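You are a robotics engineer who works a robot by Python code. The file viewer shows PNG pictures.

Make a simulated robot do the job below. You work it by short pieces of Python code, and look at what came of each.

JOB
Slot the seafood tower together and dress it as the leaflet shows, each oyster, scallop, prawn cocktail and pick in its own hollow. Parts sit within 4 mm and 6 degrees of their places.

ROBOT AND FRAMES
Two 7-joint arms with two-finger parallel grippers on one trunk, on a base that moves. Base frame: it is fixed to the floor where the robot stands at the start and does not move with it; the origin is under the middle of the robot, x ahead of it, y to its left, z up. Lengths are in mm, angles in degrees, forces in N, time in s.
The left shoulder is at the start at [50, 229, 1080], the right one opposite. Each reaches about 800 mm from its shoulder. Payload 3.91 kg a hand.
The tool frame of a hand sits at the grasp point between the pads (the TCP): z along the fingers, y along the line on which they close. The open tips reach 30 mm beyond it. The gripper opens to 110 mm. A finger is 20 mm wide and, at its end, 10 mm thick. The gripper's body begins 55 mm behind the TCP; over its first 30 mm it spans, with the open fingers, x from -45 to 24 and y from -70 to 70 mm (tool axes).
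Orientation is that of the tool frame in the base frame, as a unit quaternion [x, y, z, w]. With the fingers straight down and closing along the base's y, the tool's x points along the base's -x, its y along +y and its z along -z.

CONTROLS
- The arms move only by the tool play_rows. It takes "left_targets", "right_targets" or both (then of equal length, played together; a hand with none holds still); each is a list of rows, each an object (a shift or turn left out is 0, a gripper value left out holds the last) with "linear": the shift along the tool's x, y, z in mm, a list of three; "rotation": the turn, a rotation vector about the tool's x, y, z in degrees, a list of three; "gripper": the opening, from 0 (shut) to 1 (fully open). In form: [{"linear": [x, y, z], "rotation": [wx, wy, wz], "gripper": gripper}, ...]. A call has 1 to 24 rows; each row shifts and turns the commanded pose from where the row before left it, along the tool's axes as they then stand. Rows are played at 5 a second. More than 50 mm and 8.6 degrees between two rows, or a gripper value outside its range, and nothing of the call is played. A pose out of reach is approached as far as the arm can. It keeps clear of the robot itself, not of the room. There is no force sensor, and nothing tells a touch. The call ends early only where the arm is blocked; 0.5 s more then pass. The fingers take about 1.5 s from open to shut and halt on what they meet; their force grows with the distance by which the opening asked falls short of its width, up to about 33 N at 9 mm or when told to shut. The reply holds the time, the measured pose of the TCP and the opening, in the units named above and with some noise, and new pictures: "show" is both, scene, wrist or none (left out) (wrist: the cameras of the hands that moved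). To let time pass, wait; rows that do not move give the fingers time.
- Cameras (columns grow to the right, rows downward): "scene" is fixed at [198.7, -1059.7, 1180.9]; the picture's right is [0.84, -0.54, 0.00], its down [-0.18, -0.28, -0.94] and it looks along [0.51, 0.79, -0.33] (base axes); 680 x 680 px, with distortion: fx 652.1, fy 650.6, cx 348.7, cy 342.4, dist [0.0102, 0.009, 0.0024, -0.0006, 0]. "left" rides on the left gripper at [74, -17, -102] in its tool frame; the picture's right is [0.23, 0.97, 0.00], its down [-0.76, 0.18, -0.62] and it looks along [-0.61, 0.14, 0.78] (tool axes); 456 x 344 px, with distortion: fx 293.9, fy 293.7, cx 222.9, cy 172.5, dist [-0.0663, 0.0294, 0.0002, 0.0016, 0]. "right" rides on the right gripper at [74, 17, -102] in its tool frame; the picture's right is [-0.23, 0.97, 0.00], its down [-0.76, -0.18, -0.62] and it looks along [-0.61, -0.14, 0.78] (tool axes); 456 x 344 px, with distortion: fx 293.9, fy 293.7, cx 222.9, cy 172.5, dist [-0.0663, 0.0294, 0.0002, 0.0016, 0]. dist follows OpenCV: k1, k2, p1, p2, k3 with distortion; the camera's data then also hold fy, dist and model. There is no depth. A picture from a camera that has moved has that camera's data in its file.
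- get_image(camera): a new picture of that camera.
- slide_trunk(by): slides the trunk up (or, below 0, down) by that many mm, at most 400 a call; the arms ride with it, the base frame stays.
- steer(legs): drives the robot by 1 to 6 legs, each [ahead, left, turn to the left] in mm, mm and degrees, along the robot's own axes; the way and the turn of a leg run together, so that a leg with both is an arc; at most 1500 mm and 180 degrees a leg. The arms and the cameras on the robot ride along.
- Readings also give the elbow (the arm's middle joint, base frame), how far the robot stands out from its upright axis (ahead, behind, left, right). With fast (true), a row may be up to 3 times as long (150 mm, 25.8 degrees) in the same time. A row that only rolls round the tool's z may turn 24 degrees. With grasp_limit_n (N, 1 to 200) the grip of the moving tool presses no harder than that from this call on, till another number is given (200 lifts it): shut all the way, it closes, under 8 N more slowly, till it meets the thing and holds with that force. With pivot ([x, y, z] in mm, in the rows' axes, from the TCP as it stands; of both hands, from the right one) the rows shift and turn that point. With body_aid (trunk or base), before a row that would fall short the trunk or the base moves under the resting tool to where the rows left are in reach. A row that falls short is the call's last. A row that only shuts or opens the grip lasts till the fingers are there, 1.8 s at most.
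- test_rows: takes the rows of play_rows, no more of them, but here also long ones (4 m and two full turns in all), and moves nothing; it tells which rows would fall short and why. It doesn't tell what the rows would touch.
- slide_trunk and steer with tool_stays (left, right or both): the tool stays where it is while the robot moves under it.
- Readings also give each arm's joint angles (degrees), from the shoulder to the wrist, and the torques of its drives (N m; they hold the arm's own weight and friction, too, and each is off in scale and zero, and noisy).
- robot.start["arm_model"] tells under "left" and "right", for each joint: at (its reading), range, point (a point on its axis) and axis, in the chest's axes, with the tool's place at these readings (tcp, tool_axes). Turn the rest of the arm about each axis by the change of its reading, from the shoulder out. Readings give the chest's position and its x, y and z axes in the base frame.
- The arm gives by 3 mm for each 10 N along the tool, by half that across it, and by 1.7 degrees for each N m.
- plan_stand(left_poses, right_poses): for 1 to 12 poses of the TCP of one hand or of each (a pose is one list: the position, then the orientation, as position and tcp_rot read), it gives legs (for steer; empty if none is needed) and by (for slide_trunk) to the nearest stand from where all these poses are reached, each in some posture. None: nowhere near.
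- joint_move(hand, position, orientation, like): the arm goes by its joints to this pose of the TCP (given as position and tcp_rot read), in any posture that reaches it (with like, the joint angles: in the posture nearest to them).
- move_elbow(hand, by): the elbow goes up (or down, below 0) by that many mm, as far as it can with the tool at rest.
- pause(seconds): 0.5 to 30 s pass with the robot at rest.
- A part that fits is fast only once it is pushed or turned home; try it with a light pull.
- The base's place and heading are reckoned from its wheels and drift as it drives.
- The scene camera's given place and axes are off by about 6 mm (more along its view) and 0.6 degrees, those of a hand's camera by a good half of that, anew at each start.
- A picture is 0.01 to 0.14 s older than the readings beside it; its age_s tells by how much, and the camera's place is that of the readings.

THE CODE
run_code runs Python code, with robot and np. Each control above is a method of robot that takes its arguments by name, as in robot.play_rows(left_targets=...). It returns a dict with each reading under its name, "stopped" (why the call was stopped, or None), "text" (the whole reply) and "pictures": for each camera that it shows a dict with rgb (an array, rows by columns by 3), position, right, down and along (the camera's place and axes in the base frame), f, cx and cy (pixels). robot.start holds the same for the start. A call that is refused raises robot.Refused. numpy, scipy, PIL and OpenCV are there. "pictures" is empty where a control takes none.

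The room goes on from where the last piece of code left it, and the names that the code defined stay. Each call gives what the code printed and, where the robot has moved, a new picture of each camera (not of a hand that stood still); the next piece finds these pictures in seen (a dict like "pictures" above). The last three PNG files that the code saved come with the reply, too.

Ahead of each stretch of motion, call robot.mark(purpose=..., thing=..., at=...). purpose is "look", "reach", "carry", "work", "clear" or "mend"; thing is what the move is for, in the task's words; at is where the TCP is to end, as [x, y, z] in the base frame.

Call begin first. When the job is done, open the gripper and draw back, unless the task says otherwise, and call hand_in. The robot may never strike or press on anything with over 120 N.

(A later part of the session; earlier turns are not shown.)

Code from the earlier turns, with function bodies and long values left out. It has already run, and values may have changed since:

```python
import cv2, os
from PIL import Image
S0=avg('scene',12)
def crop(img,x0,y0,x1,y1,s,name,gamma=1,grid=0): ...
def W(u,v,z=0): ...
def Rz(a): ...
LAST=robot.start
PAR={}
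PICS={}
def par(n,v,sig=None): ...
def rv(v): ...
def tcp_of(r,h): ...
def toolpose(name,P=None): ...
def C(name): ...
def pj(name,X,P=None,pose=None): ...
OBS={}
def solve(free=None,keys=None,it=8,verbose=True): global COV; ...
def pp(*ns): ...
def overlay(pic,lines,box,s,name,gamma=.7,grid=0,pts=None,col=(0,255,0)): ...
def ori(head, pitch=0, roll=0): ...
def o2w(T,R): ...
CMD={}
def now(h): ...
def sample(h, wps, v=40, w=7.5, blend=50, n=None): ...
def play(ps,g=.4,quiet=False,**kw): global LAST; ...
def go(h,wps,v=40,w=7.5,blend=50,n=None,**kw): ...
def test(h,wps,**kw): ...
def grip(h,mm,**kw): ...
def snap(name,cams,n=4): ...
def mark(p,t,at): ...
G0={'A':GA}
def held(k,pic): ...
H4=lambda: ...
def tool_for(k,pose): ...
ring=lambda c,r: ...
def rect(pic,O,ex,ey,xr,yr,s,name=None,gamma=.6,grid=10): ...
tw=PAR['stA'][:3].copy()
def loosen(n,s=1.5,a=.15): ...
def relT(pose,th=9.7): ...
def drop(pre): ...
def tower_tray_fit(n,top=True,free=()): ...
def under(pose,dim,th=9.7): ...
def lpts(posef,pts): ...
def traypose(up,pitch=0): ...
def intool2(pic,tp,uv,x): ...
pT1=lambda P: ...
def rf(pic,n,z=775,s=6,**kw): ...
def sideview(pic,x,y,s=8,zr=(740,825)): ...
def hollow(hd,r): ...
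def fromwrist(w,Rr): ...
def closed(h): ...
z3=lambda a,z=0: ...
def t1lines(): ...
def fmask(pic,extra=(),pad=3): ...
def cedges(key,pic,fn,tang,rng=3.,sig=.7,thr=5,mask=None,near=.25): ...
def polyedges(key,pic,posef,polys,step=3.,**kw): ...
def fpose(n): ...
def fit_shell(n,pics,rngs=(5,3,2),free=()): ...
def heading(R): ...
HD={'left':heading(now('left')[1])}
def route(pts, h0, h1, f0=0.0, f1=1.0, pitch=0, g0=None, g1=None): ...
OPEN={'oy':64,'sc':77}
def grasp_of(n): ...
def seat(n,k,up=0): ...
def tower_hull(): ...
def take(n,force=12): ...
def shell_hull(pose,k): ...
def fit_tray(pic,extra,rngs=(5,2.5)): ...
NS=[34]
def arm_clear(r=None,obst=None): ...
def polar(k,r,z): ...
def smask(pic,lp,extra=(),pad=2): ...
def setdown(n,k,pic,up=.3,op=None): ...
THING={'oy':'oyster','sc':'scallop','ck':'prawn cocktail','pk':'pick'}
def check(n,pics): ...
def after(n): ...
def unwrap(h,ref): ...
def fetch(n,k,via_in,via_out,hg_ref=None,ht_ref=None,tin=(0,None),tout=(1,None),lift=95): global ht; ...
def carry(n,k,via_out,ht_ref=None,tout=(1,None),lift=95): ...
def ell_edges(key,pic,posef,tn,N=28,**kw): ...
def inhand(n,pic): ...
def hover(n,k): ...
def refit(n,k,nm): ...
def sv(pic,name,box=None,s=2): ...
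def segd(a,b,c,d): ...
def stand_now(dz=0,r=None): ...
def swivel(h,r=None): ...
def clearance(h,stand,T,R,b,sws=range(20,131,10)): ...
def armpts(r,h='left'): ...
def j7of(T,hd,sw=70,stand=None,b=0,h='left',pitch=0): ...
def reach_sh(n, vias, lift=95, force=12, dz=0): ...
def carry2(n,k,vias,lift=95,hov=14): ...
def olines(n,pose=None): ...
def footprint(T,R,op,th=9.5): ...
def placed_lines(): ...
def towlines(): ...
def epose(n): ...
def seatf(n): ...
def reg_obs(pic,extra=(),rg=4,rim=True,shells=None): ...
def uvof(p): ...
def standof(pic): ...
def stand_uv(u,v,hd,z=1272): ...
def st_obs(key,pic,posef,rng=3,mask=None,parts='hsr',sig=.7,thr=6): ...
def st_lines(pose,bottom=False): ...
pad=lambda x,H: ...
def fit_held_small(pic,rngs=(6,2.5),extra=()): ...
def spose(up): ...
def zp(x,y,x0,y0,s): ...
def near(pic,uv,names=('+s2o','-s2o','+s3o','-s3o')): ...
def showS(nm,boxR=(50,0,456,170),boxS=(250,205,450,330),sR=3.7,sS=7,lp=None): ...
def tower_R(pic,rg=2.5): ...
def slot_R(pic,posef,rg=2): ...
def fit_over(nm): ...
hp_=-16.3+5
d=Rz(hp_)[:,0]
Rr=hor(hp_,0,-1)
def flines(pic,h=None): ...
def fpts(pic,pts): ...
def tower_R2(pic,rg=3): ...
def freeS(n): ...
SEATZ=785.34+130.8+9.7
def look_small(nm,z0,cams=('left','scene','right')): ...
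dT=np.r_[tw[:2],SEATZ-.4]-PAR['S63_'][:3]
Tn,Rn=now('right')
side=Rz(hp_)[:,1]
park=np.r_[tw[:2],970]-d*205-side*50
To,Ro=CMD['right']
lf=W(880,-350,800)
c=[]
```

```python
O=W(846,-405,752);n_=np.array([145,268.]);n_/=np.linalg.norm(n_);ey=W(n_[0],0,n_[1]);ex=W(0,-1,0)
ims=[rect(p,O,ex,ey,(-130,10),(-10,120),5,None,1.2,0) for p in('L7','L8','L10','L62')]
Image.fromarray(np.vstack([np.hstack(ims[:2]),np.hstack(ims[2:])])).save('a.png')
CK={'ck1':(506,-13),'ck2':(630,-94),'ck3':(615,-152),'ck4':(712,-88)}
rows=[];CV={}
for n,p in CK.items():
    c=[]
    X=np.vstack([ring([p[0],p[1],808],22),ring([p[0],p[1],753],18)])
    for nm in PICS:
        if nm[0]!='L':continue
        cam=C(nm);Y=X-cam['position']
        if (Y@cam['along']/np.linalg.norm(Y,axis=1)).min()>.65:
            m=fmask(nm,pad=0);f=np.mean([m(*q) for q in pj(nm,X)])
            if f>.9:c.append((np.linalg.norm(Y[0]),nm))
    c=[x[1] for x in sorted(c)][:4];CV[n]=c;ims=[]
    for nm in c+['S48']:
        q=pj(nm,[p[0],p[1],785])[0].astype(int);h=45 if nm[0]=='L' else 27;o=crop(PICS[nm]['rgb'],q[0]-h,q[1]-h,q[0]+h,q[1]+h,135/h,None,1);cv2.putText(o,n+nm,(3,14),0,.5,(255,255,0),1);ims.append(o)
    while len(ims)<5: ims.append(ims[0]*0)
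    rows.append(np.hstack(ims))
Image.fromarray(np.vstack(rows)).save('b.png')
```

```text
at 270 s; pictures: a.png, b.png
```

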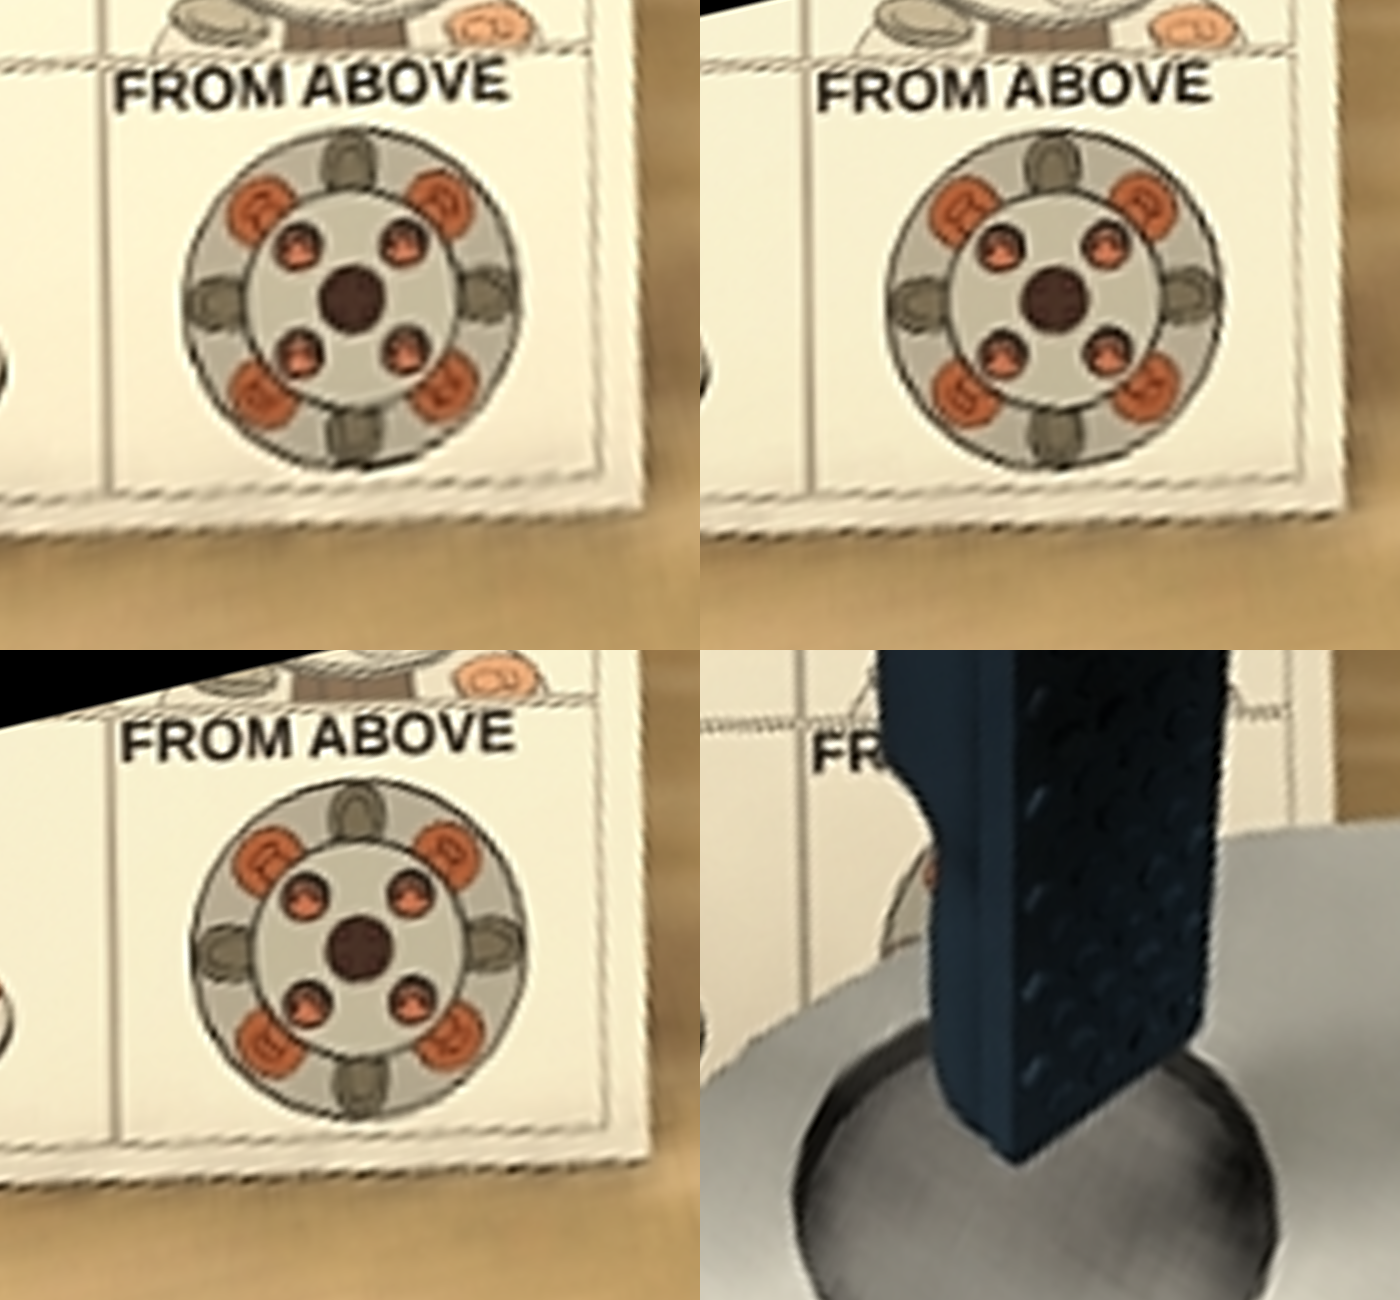

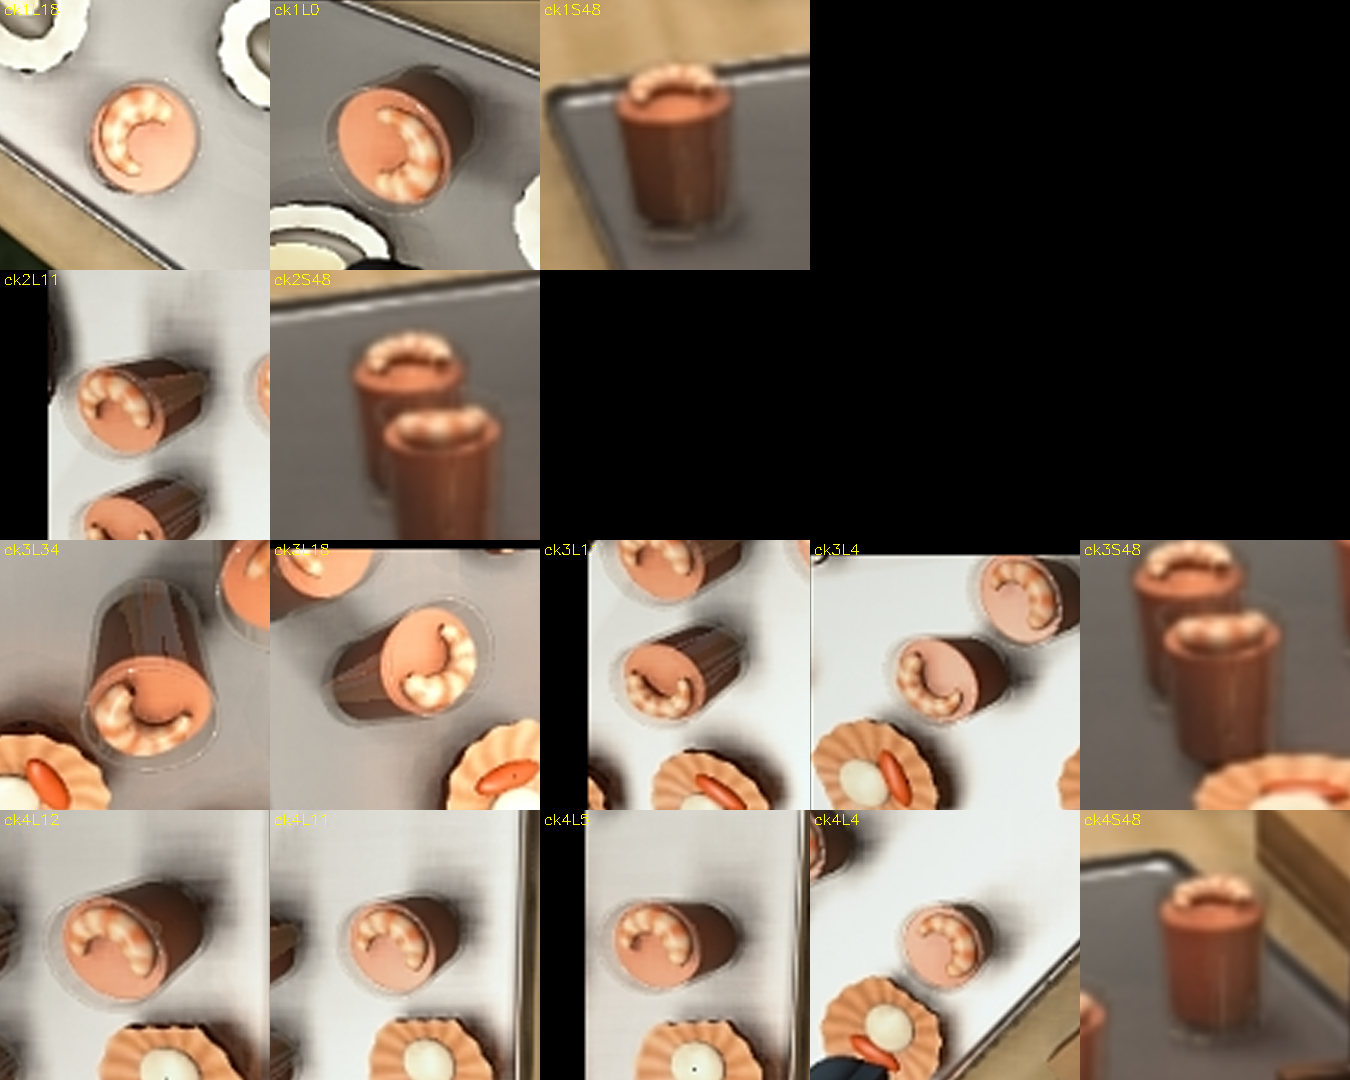

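```python
ZF=773.77-20.7
for n,p in CK.items(): par('c_'+n,p)
par('sauce',[19,50],[3,8]);par('saucb',[15.5,6],[3,6]);par('glass',[21.5,58],[3,8])
ckpose=lambda n:(lambda P:(np.r_[P['c_'+n],ZF],np.eye(3)))
def ck_lines(pose):
    T,R=pose;return [ring([0,0,PAR[t][1]],PAR[t][0])@R.T+T for t in('sauce','saucb','glass')]
CV={'ck1':['L18','L0','S48'],'ck2':['L11','L34','L4','L18','S48'],'ck3':['L34','L18','L11','L4','S48'],'ck4':['L12','L11','L5','L34','S48']}
def ck_sheet():
    rows=[]
    for n,ps in CV.items():
        ims=[]
        for nm in ps:
            q=pj(nm,np.r_[PAR['c_'+n],785])[0].astype(int);h=42 if nm[0]=='L' else 25;o=overlay(nm,ck_lines(ckpose(n)(PAR)),(q[0]-h,q[1]-h,q[0]+h,q[1]+h),150/h+1e-6,None,1);cv2.putText(o,n+nm,(3,14),0,.5,(255,255,0),1);ims.append(o)
        while len(ims)<5: ims.append(ims[0]*0)
        rows.append(np.hstack(ims))
    Image.fromarray(np.vstack(rows)).save('a.png')
ck_sheet()
```

```text
at 270 s; pictures: a.png
```

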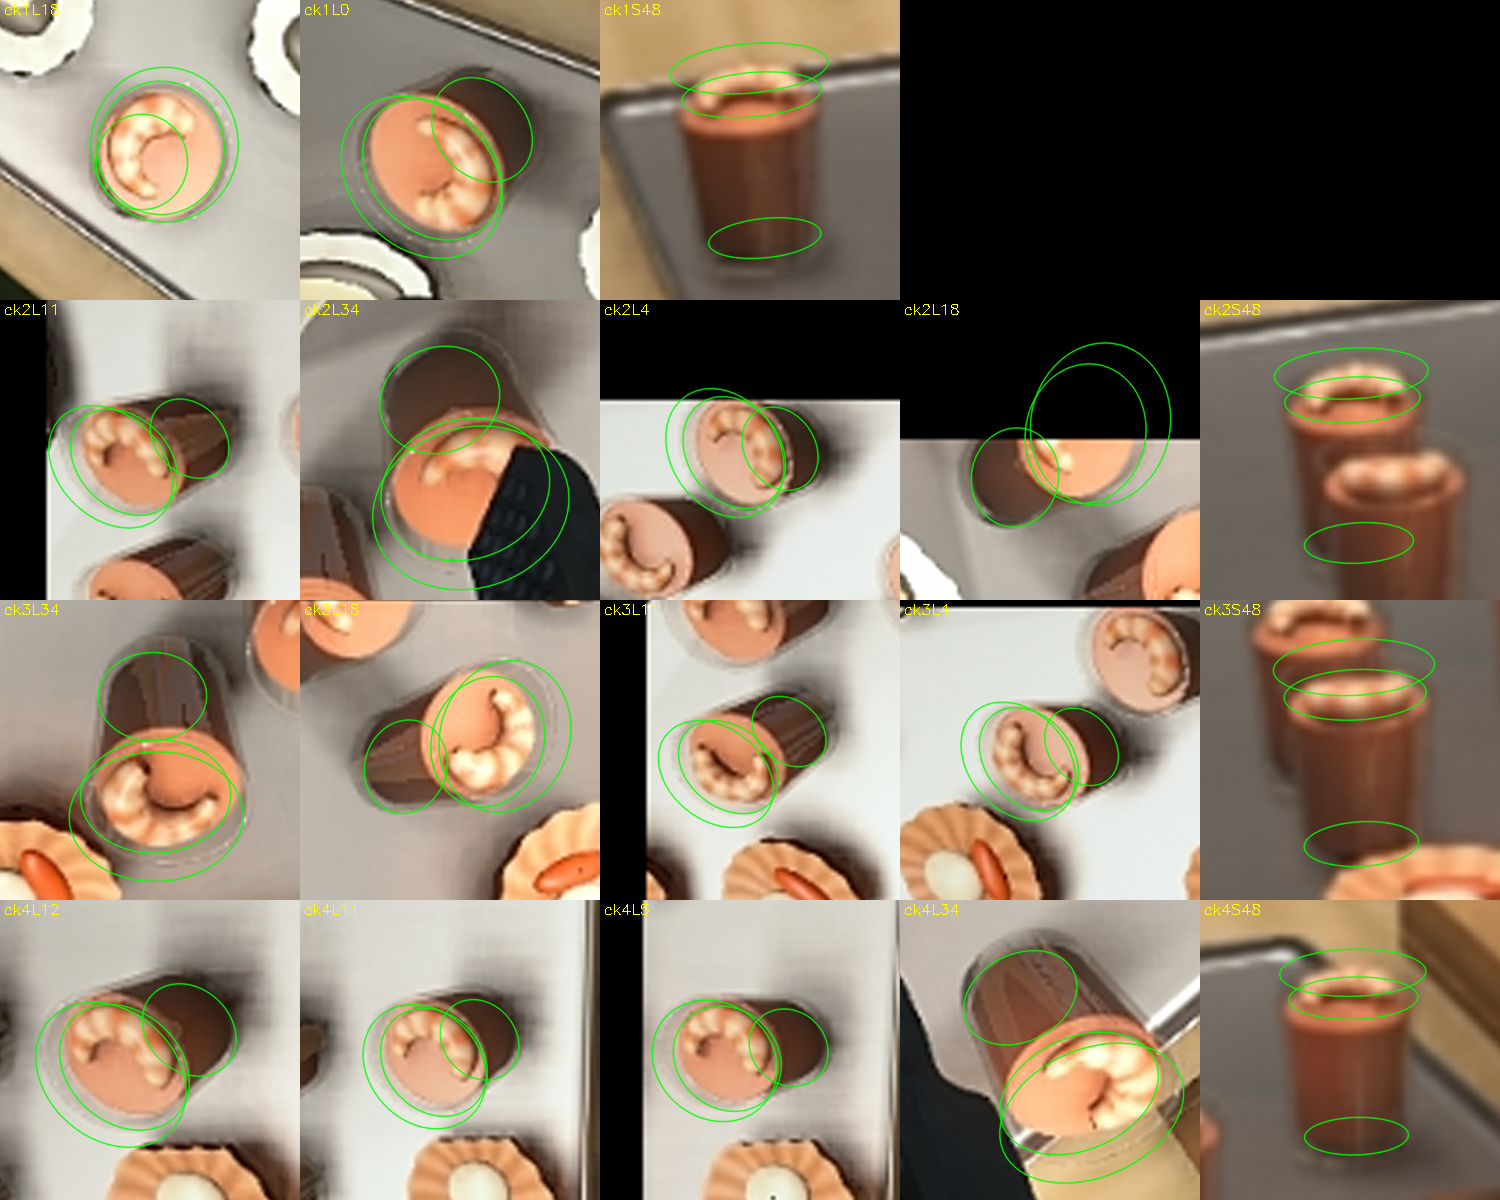

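```python
PAR['sauce'][:]=[19,45];PAR['glass'][:]=[21.3,53];PAR['saucb'][:]=[15.5,5]
def ck_obs(key,pic,posef,rg,mask,parts='ts',sig=.8,thr=6):
    ks=[];a=np.linspace(0,2*np.pi,36,endpoint=False)
    T,R=posef(PAR);v=R.T@(C(pic)['position']-T);az=np.arctan2(v[1],v[0]);el=np.arctan2(v[2]-45,np.hypot(*v[:2]))
    def circ_(t,aa):
        def f(P,e=0): T,R=posef(P);r,z=P[t];return np.c_[r*np.cos(aa+e),r*np.sin(aa+e),z+0*aa]@R.T+T
        return f
    if 't' in parts:
        aa=a if el>.6 else az+np.radians(np.linspace(-95,95,16));f=circ_('sauce',aa)
        cedges(key+'t',pic,f,lambda P:f(P,.01),rng=rg,mask=mask,sig=sig,thr=thr);ks.append(key+'t')
    if 's' in parts and el<1.3:
        dr=(PAR['sauce'][0]-PAR['saucb'][0])/(PAR['sauce'][1]-PAR['saucb'][1]);D=np.hypot(*v[:2]);ph=np.arccos(np.clip((PAR['saucb'][0]+dr*(v[2]-PAR['saucb'][1]))/D,-1,1))
        s=np.tile(np.linspace(.12,.8,6),2);aa=np.repeat([az+ph,az-ph],6)
        def g(P,e=0):
            T,R=posef(P);r=P['saucb'][0]+(P['sauce'][0]-P['saucb'][0])*(s+e);z=P['saucb'][1]+(P['sauce'][1]-P['saucb'][1])*(s+e);return np.c_[r*np.cos(aa),r*np.sin(aa),z]@R.T+T
        cedges(key+'s',pic,g,lambda P:g(P,.01),rng=rg,mask=mask,sig=sig,thr=thr);ks.append(key+'s')
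        aa2=az+np.linspace(-ph,ph,10)*.85;f2=circ_('saucb',aa2);cedges(key+'b',pic,f2,lambda P:f2(P,.01),rng=rg,mask=mask,sig=sig*1.5,thr=thr);ks.append(key+'b')
    return [k for k in ks if k in OBS]
for rg in(4,2.5,1.8):
    ks=[]
    for n,ps in CV.items():
        for pic in ps:
            if pic=='S48' and n in('ck2','ck3'): continue
            ks+=ck_obs('c'+n+pic,pic,ckpose(n),rg*(.6 if pic[0]=='S' else 1),fmask(pic) if pic[0]=='L' else None)
    solve(free=['sauce','saucb']+['c_'+n for n in CK],keys=ks,verbose=False)
pp('sauce','saucb',*['c_'+n for n in CK]);ck_sheet()
ims=[];ARC={}
for n,pic in (('ck1','L18'),('ck2','L11'),('ck3','L34'),('ck4','L12')):
    o=rect(pic,np.r_[PAR['c_'+n],ZF+PAR['sauce'][1]+3],[1,0,0],[0,1,0],(-28,28),(-28,28),6,None,1,0);cv2.putText(o,n,(3,14),0,.5,(255,255,0),1);ims.append(o)
Image.fromarray(np.hstack(ims)).save('b.png')
q=pj('L34',np.r_[PAR['c_ck3'],785])[0].astype(int);overlay('L34',ck_lines(ckpose('ck3')(PAR))[2:],(q[0]-35,q[1]-40,q[0]+35,q[1]+42),10,'c.png',1);
```

```text
sauce [18.37 46.38] +- [0.04 0.11]
saucb [15.75  6.66] +- [0.13 0.44]
c_ck1 [505.01 -13.46] +- [0.12 0.14]
c_ck2 [631.65 -92.09] +- [0.11 0.11]
c_ck3 [ 617.25 -149.51] +- [0.1  0.11]
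c_ck4 [711.66 -85.11] +- [0.11 0.09]
at 270 s; pictures: a.png, b.png, c.png
```

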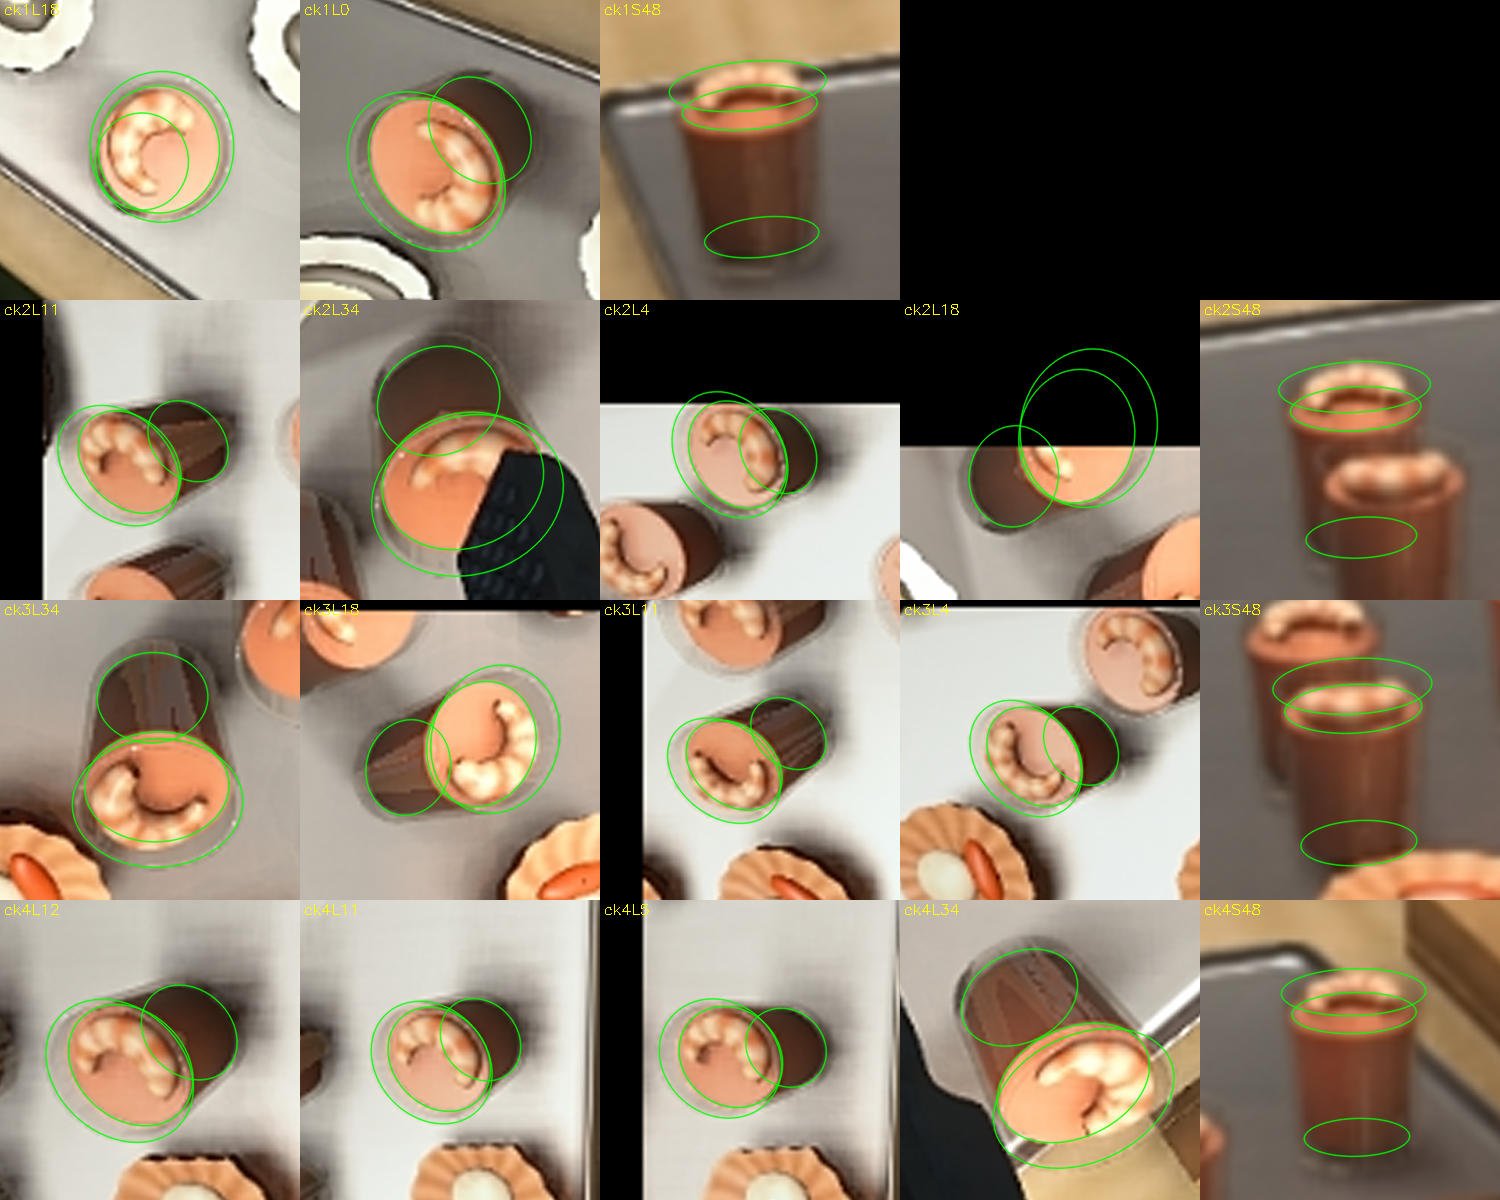

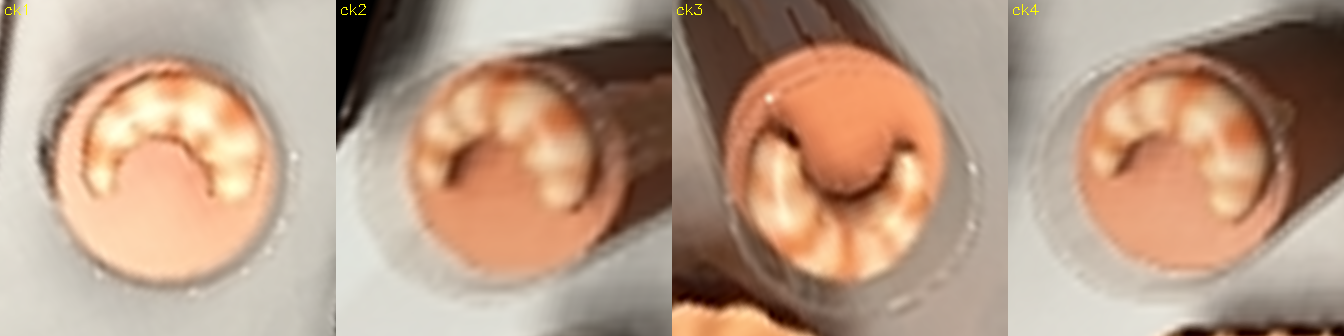

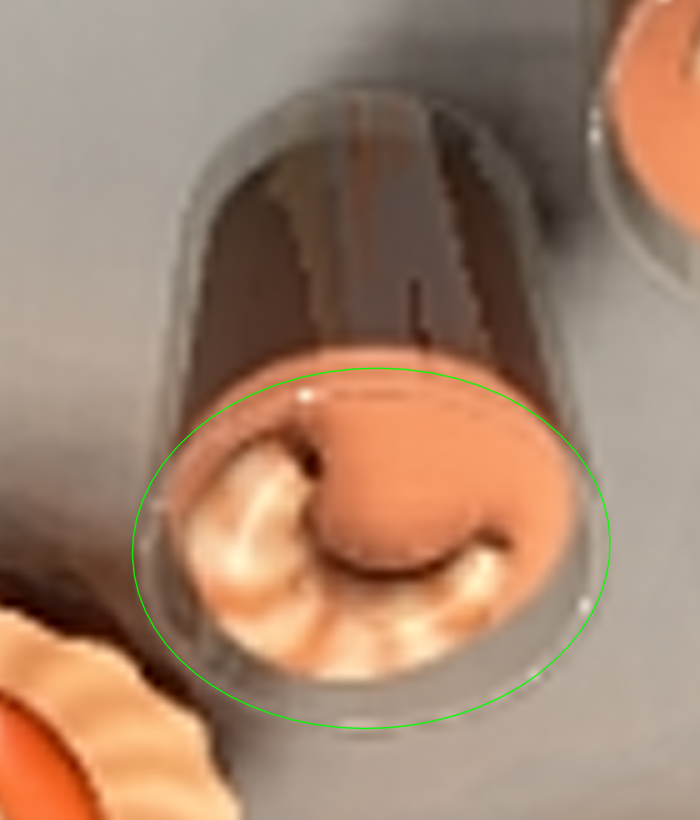

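```python
PAR['glass'][:]=[20.6,53.5];ARC={'ck1':88,'ck2':81,'ck3':-98.5,'ck4':72};THING['ck']='prawn cocktail';OPEN['ck']=55
PAR['ST']=PAR['S65_'].copy();pST=freeS('ST')
KK={'ck3':45,'ck1':-45,'ck2':-135,'ck4':-225}
def ckseat(n,up=0):
    T,R=pST(PAR);h=-16.3+PAR['ST'][5]+KK[n];return np.r_[(T-Rz(h)[:,0]*PAR['smh'][0])[:2],T[2]-6+up],Rz(-16.3-ARC[n])
def ckgrasp(n): return np.r_[PAR['c_'+n],ZF+53.5+8],(-16.3+KK[n])-(-16.3-ARC[n])
for n in KK: print(n,ckgrasp(n),ckseat(n)[0],j7of(ckgrasp(n)[0],ckgrasp(n)[1],80),j7of(ckseat(n)[0]+[0,0,61.5],-16.3+KK[n],90))
Tg,hg=ckgrasp('ck3');op=55/110
wps=[(polar(-45,135,1012),ori(-60),.9),(np.array([580,-230,935.]),ori(-56),op),(Tg+[0,0,48],ori(hg),op)]
if 'every' in test('left',wps+[(Tg,ori(hg))]):
    mark('reach','prawn cocktail',Tg);go('left',wps,v=[35,42,32],blend=40,quiet=True);HD['left']=hg
    snap('66',['left'],4);NS[0]=66
    overlay('L66',[l for n in CK for l in ck_lines(ckpose(n)(PAR))],(0,0,456,280),3,'a.png',1)
```

```text
ck3 (array([ 617.25, -149.51,  814.57]), -53.5) [ 506.17 -526.73  919.79] [-53  28  36 105  47 -71 -11] [ 74  55 -89 109  77 -81 150]
ck1 (array([505.01, -13.46, 814.57]), 43.0) [ 532.13 -436.44  919.79] [-57  -8  58 107  45 -71  47] [ 56  72 -74 122  73 -81  55]
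ck2 (array([631.65, -92.09, 814.57]), -54.000000000000014) [ 622.42 -462.4   919.79] [-54  23  45  99  51 -71 -25] [ 56  73 -70 105  78 -81 -53]
ck4 (array([711.66, -85.11, 814.57]), -153.0) [ 596.46 -552.69  919.79] [ -49   36   45   83   58  -71 -129] [  73   56  -85   93   80  -81 -138]
14 rows: left hand would fall short: row 5 (row 5: joint 4 at its end (1 is at the shoulder); short by 17.0 mm and 0.0 degrees; another posture of the arm reaches the last pose; with body_aid the robot looks for a place from which the rows are in reach)
at 270 s; pictures: scene
```

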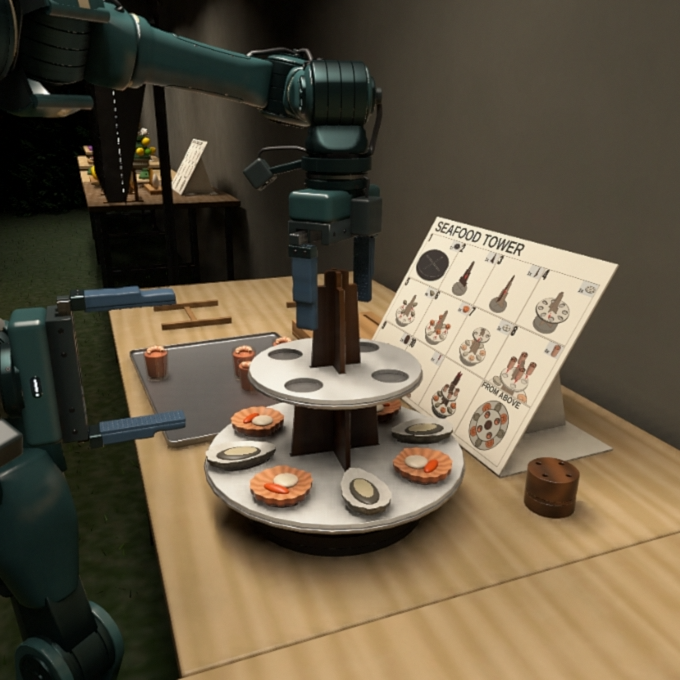

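```python
def shoulder(h='left'): return armpts(LAST,h)[1]
def mind(wps,h='left'):
    ps=sample(h,wps);S_=shoulder(h);D=[np.linalg.norm(o2w(p[0]-p[1][:,2]*190,np.eye(3))[0]-S_) for p in ps];return round(min(D)),round(max(D))
print(shoulder())
wps=[(np.array([562,-400,1010.]),ori(-60),1),(np.array([600,-260,935.]),ori(-56),op),(Tg+[0,0,48],ori(hg),op)];print(mind(wps))
if 'every' in test('left',wps+[(Tg,ori(hg))]):
    mark('reach','prawn cocktail',Tg);go('left',wps,v=[32,42,32],blend=40,quiet=True);HD['left']=hg
    snap('66',['left'],4);NS[0]=66;print(LAST['left_joint angles'],swivel('left'))
    overlay('L66',[l for n in CK for l in ck_lines(ckpose(n)(PAR))],(0,0,456,280),3,'a.png',1)
```

```text
[ 361.49 -215.11 1268.89]
(270, 341)
13 rows: every row is in reach
L66 cam-tcp [-1.62 -0.35 -1.29] [ 0.09 -0.11  0.06]
[39.9, 110.5, -111.7, 119.8, 57.3, -23.2, 40.2] (np.float64(8.648684564303394), 2, np.float64(155.0))
at 273 s; pictures: scene, left, a.png
```

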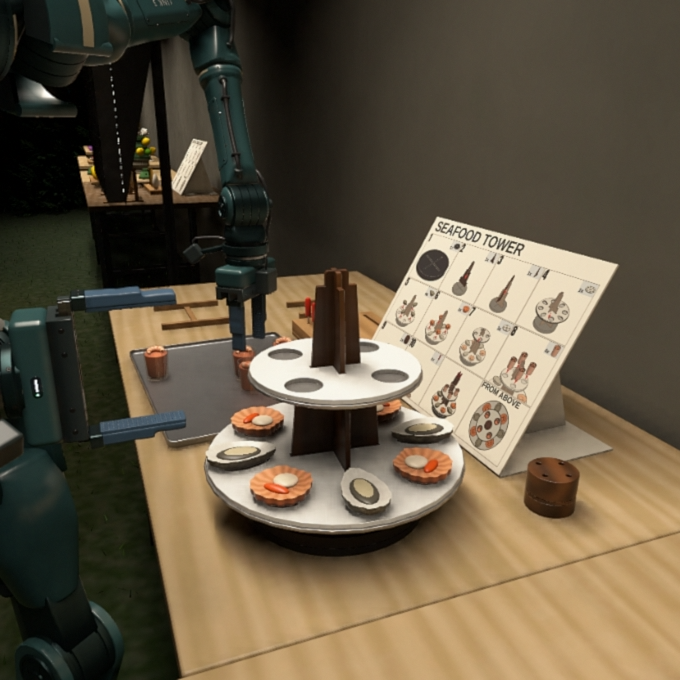

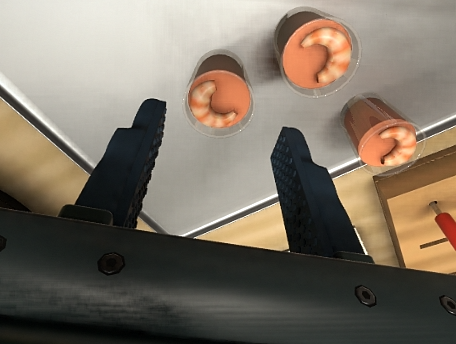

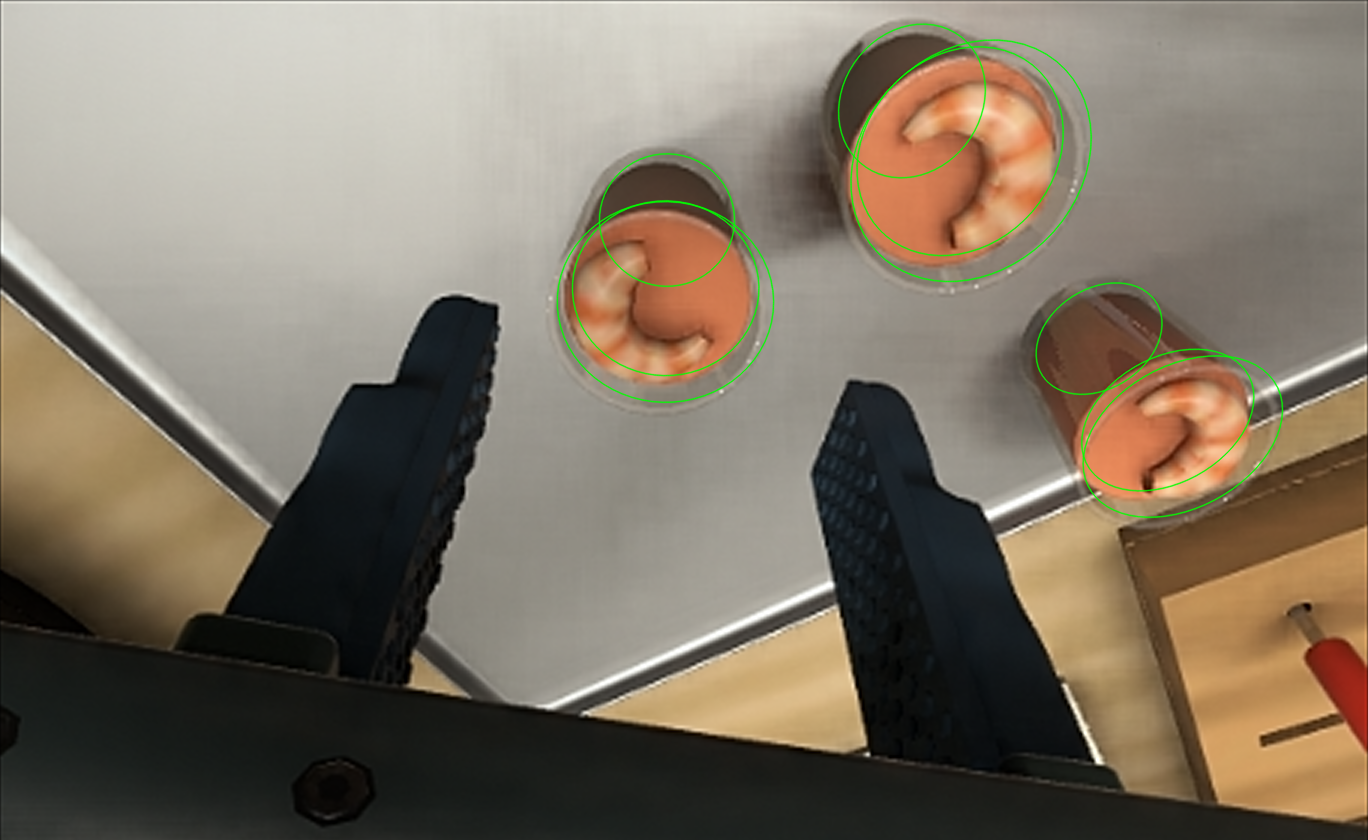

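```python
loosen('L66',1,.12)
for rg in(5,2.5):
    ks=[k for n in('ck2','ck3','ck4') for k in ck_obs('c'+n+'L66','L66',ckpose(n),rg,fmask('L66'))]
    solve(free=['p_L66'],keys=ks,verbose=False)
pp('p_L66');Tcorr=now('left')[0]-toolpose('L66')[0];print('cmd-true',Tcorr)
def take_ck(n,corr,force=12):
    Tg,hg=ckgrasp(n);r=grip('left',0,grasp_limit_n=force,quiet=True);print('width',r['left_gripper_width'])
    T,R=o2w(*tcp_of(r,'left'));T=T-corr;To=np.r_[PAR['c_'+n],ZF];t=R.T@(To-T);t[1]=0;G0[n]=(t,R.T);par('g'+n,np.zeros(6),[2,2,2,1.5,1.5,.1])
def ck_hover(n):
    NS[0]+=1;nm=str(NS[0]);snap(nm,['left','scene','right'],4);pic='L'+nm;hp=held(n,pic);loosen(pic,1.5,.12);loosen('R'+nm,2.5,.15)
    def hull(pose): return np.vstack([ring([0,0,0],18.5),ring([0,0,54],21.5)])@pose[1].T+pose[0]
    others=[hull(ckseat(m)) for m in CKDONE]
    for rg in(6,3,2):
        k1=ck_obs('h'+n+pic,pic,hp,rg,fmask(pic));solve(free=['g'+n],keys=k1,verbose=False)
    for rg in(6,3):
        m=fmask(pic,[tower_hull(),hull(hp(PAR))]+others)
        k2=st_obs('t'+pic,pic,pST,rg,m,'hr');solve(free=['p_'+pic],keys=k2,verbose=False)
    T,R=hp(PAR);Ts,Rs=ckseat(n);D=Rz(-16.3+KK[n]);print('hand only',D.T@(T-Ts),'tilt',np.degrees(D.T@R[:,2])[:2],PAR['p_'+pic],[len(OBS[k]['uv']) for k in k2])
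    sp='S'+nm;behind=np.linalg.norm(T[:2]-S0['position'][:2])>np.linalg.norm(tw[:2]-S0['position'][:2])
    ms=smask(sp,pic,([tower_hull()] if behind else [])+[hull(ckseat(m)) for m in CKDONE if np.linalg.norm(ckseat(m)[0][:2]-S0['position'][:2])<np.linalg.norm(T[:2]-S0['position'][:2])])
    for rg in(2.5,1.5):
        k3=ck_obs('h'+n+sp,sp,hp,rg,ms,sig=.8);solve(free=['g'+n,'p_'+pic],keys=k1+k2+k3,verbose=False)
    T,R=hp(PAR);print('with scene',D.T@(T-Ts),'tilt',np.degrees(D.T@R[:,2])[:2],PAR['g'+n],[len(OBS[k]['uv']) for k in k3])
    L=ck_lines((T,R))+st_lines(pST(PAR))[2:];c=pj(sp,T+[0,0,22])[0].astype(int)
    Image.fromarray(np.hstack([overlay(pic,L,(0,0,456,270),2.2,None,1),overlay(sp,L,(c[0]-45,c[1]-50,c[0]+45,c[1]+49),6,None,.8)])).save('a.png');return pic
CKDONE=[]
def ck_carry(n,vias,hov=13,lift=75):
    Tg=now('left')[0];Tt,Rt=tool_for(n,ckseat(n,hov));ht=unwrap(heading(Rt),-16.3+KK[n])
    wps=[(Tg+[0,0,lift],ori(HD['left']))]+[(np.array(p,float),ori(h)) for p,h in vias]+[(Tt+[0,0,20],ori(ht)),(Tt,ori(ht))];print(mind(wps),ht)
    if 'every' not in test('left',wps): return
    mark('carry','prawn cocktail',Tt-[0,0,hov]);go('left',wps,v=[28]+[36]*len(vias)+[30,13],blend=30,quiet=True);HD['left']=ht
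    print(LAST['left_joint angles'],swivel('left'));arm_clear();return ck_hover(n)
Tg,hg=ckgrasp('ck3');go('left',[(Tg+Tcorr,ori(hg))],v=16,quiet=True);take_ck('ck3',Tcorr)
vias=[([605,-270,950],-35),([545,-385,1022],-10),(polar(0,105,1022),10)]
for p,h in vias: print(np.round(p),j7of(p,h,100))
print(mind([(np.array(p,float),ori(h)) for p,h in vias]))
```

```text
p_L66 [ 0.02  1.85 -1.04  0.04  0.06  0.07] +- [0.14 0.16 0.24 0.1  0.09 0.06]
cmd-true [-0.24 -1.68 -0.64]
width 40.9
[ 605 -270  950] [-78  66  50 125  68 -70  48]
[ 545 -385 1022] [ 124   85 -140  130   82  -76  102]
[ 464. -465. 1022.] [  96   59 -110  126   83  -76  145]
(254, 360)
at 276 s; pictures: scene, left
```

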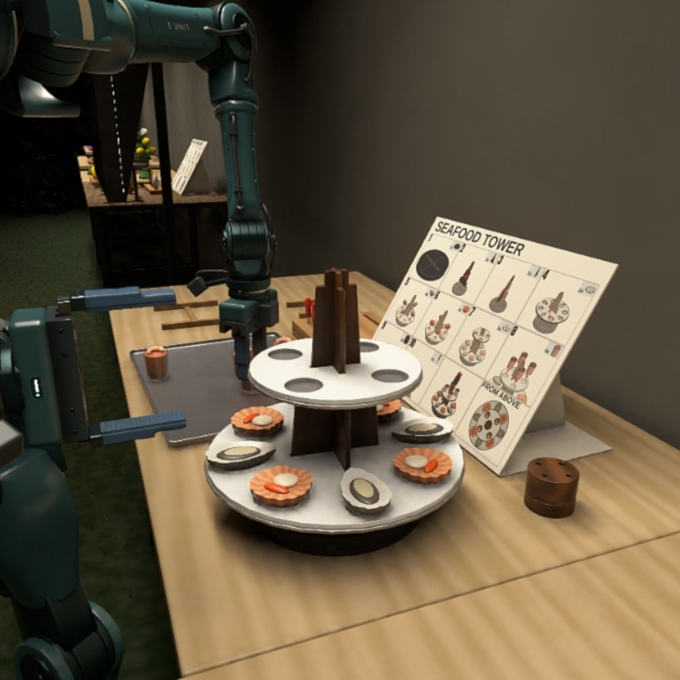

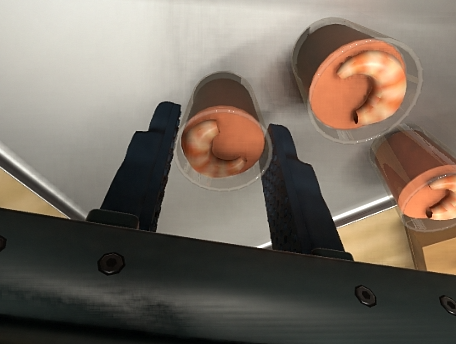

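```python
pic=ck_carry('ck3',[([610,-280,965],-35),([552,-398,1018],-12),(polar(0,86,1016),8)])
```

```text
(266, 359) 28.514217123544718
17 rows: every row is in reach
[60.3, 56.8, -71.1, 116.3, 73.1, -91.2, 151.8] (np.float64(7.500253611761764), 0, np.float64(75.0))
forearm axis to tower top [-30.  17. 149.] 153
L67 cam-tcp [-1.15  0.55 -0.13] [ 0.06 -0.2   0.01]
R67 cam-tcp [1.14 1.28 0.85] [-0.03 -0.1   0.03]
hand only [-1.94 -2.01 15.56] tilt [0.96 0.62] [ 0.31 -0.54  1.07 -0.02 -0.05 -0.04] [18, 39]
with scene [-1.72 -2.01 15.19] tilt [0.86 0.52] [-1.34  1.71  1.37  0.28  1.04  0.  ] [4, 5, 10]
at 280 s; pictures: scene, left, a.png
```

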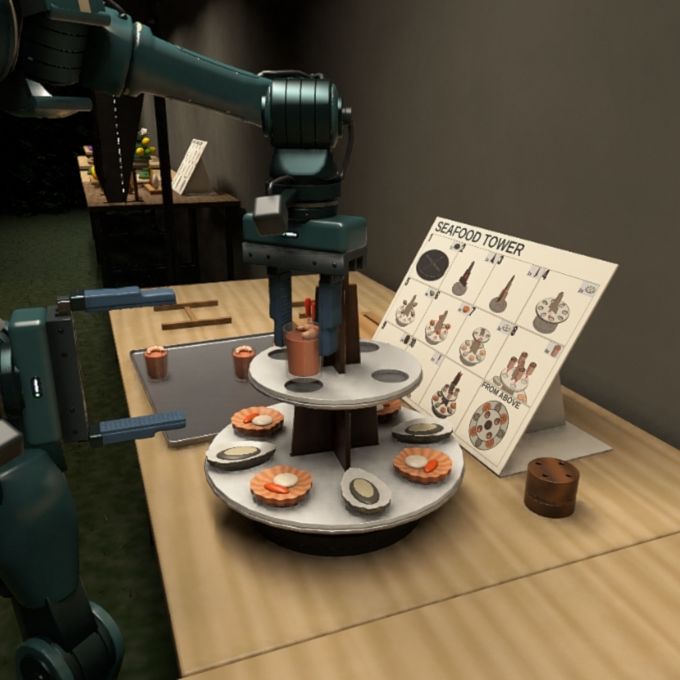

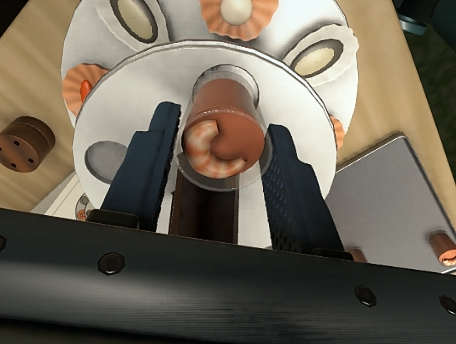

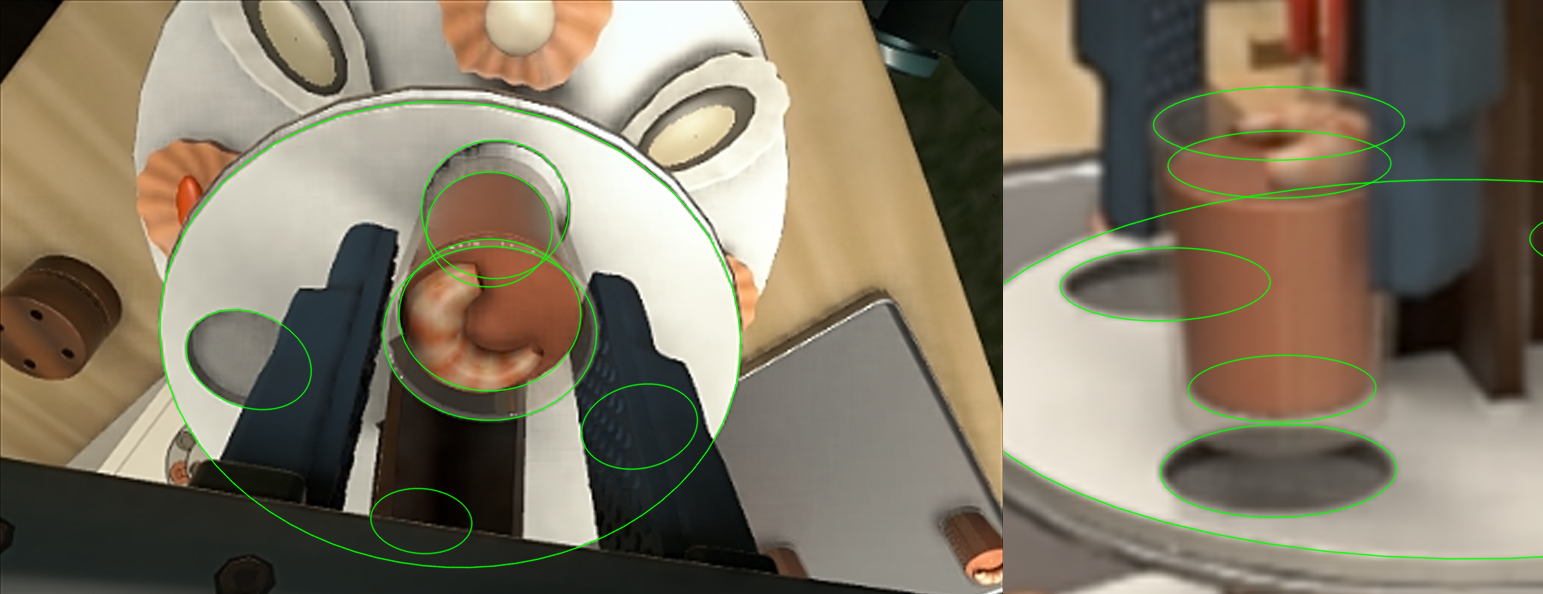

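```python
def ck_down(n,pic,up=.2):
    To,Ro=held(n,pic)(PAR);Ts,Rs=ckseat(n,up);Tn,R=now('left');T=Tn+Ts-To;h=To[2]-Ts[2]
    r=go('left',[(T+[0,0,max(8,h-4)],R),(T,R)],v=[4,4],blend=0,g=0,quiet=True)
    print('tcp moved',o2w(*tcp_of(r,'left'))[0][2]-o2w(*tcp_of(PICS[pic]['r'],'left'))[0][2],'wanted',-h)
    mark('clear','prawn cocktail',T+[0,0,45]);w=r['left_gripper_width']
    play({'left':[(CMD['left'][0],CMD['left'][1],x/110) for x in(w+5,52,55)]},g=0,quiet=True)
    go('left',[(T+[0,0,45],R)],v=22,quiet=True);CKDONE.append(n);ck_after(n)
def ckhull(pose): return np.vstack([ring([0,0,0],18.5),ring([0,0,54],21.5)])@pose[1].T+pose[0]
def ck_after(n):
    NS[0]+=1;nm=str(NS[0]);snap(nm,['left','scene'],3);pic='L'+nm;sp='S'+nm;loosen(pic,1.5,.12)
    for rg in(6,3):
        k2=st_obs('t'+pic,pic,pST,rg,fmask(pic,[tower_hull()]+[ckhull(ckseat(m)) for m in CKDONE]),'hr');solve(free=['p_'+pic],keys=k2,verbose=False)
    Ts,Rs=ckseat(n);D=Rz(-16.3+KK[n]);par('e_'+n,np.zeros(6),[3,3,3,3,3,.1]);pf=lambda P:(Ts+D@P['e_'+n][:3],D@rv(P['e_'+n][3:]))
    dist=lambda T:np.linalg.norm(T[:2]-S0['position'][:2])
    ms=smask(sp,pic,([tower_hull()] if dist(Ts)>dist(tw) else [])+[ckhull(ckseat(m)) for m in CKDONE if dist(ckseat(m)[0])<dist(Ts)-1])
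    for rg in(4,2):
        k1=ck_obs('e'+n+pic,pic,pf,rg,fmask(pic))+ck_obs('e'+n+sp,sp,pf,rg*.6,ms);solve(free=['e_'+n,'p_'+pic],keys=k1+k2,verbose=False)
    print(n,'seat error',PAR['e_'+n],'+-',COV['e_'+n])
    L=ck_lines((Ts,Rs))+st_lines(pST(PAR))[2:];c=pj(sp,Ts+[0,0,22])[0].astype(int)
    Image.fromarray(np.hstack([overlay(pic,L,(60,0,400,220),2.7,None,1),overlay(sp,L,(c[0]-45,c[1]-50,c[0]+45,c[1]+49),6,None,.8)])).save('c.png')
ck_down('ck3',pic)
```

```text
tcp moved -15.600000000000023 wanted -14.988566954648832
L68 cam-tcp [-0.55 -1.56 -1.2 ] [-0.06 -0.01 -0.03]
ck3 seat error [-0.33 -0.56 -1.25 -0.21 -0.02 -0.  ] +- [0.35 0.32 0.32 0.42 0.43 0.1 ]
at 284 s; pictures: scene, left, c.png
```

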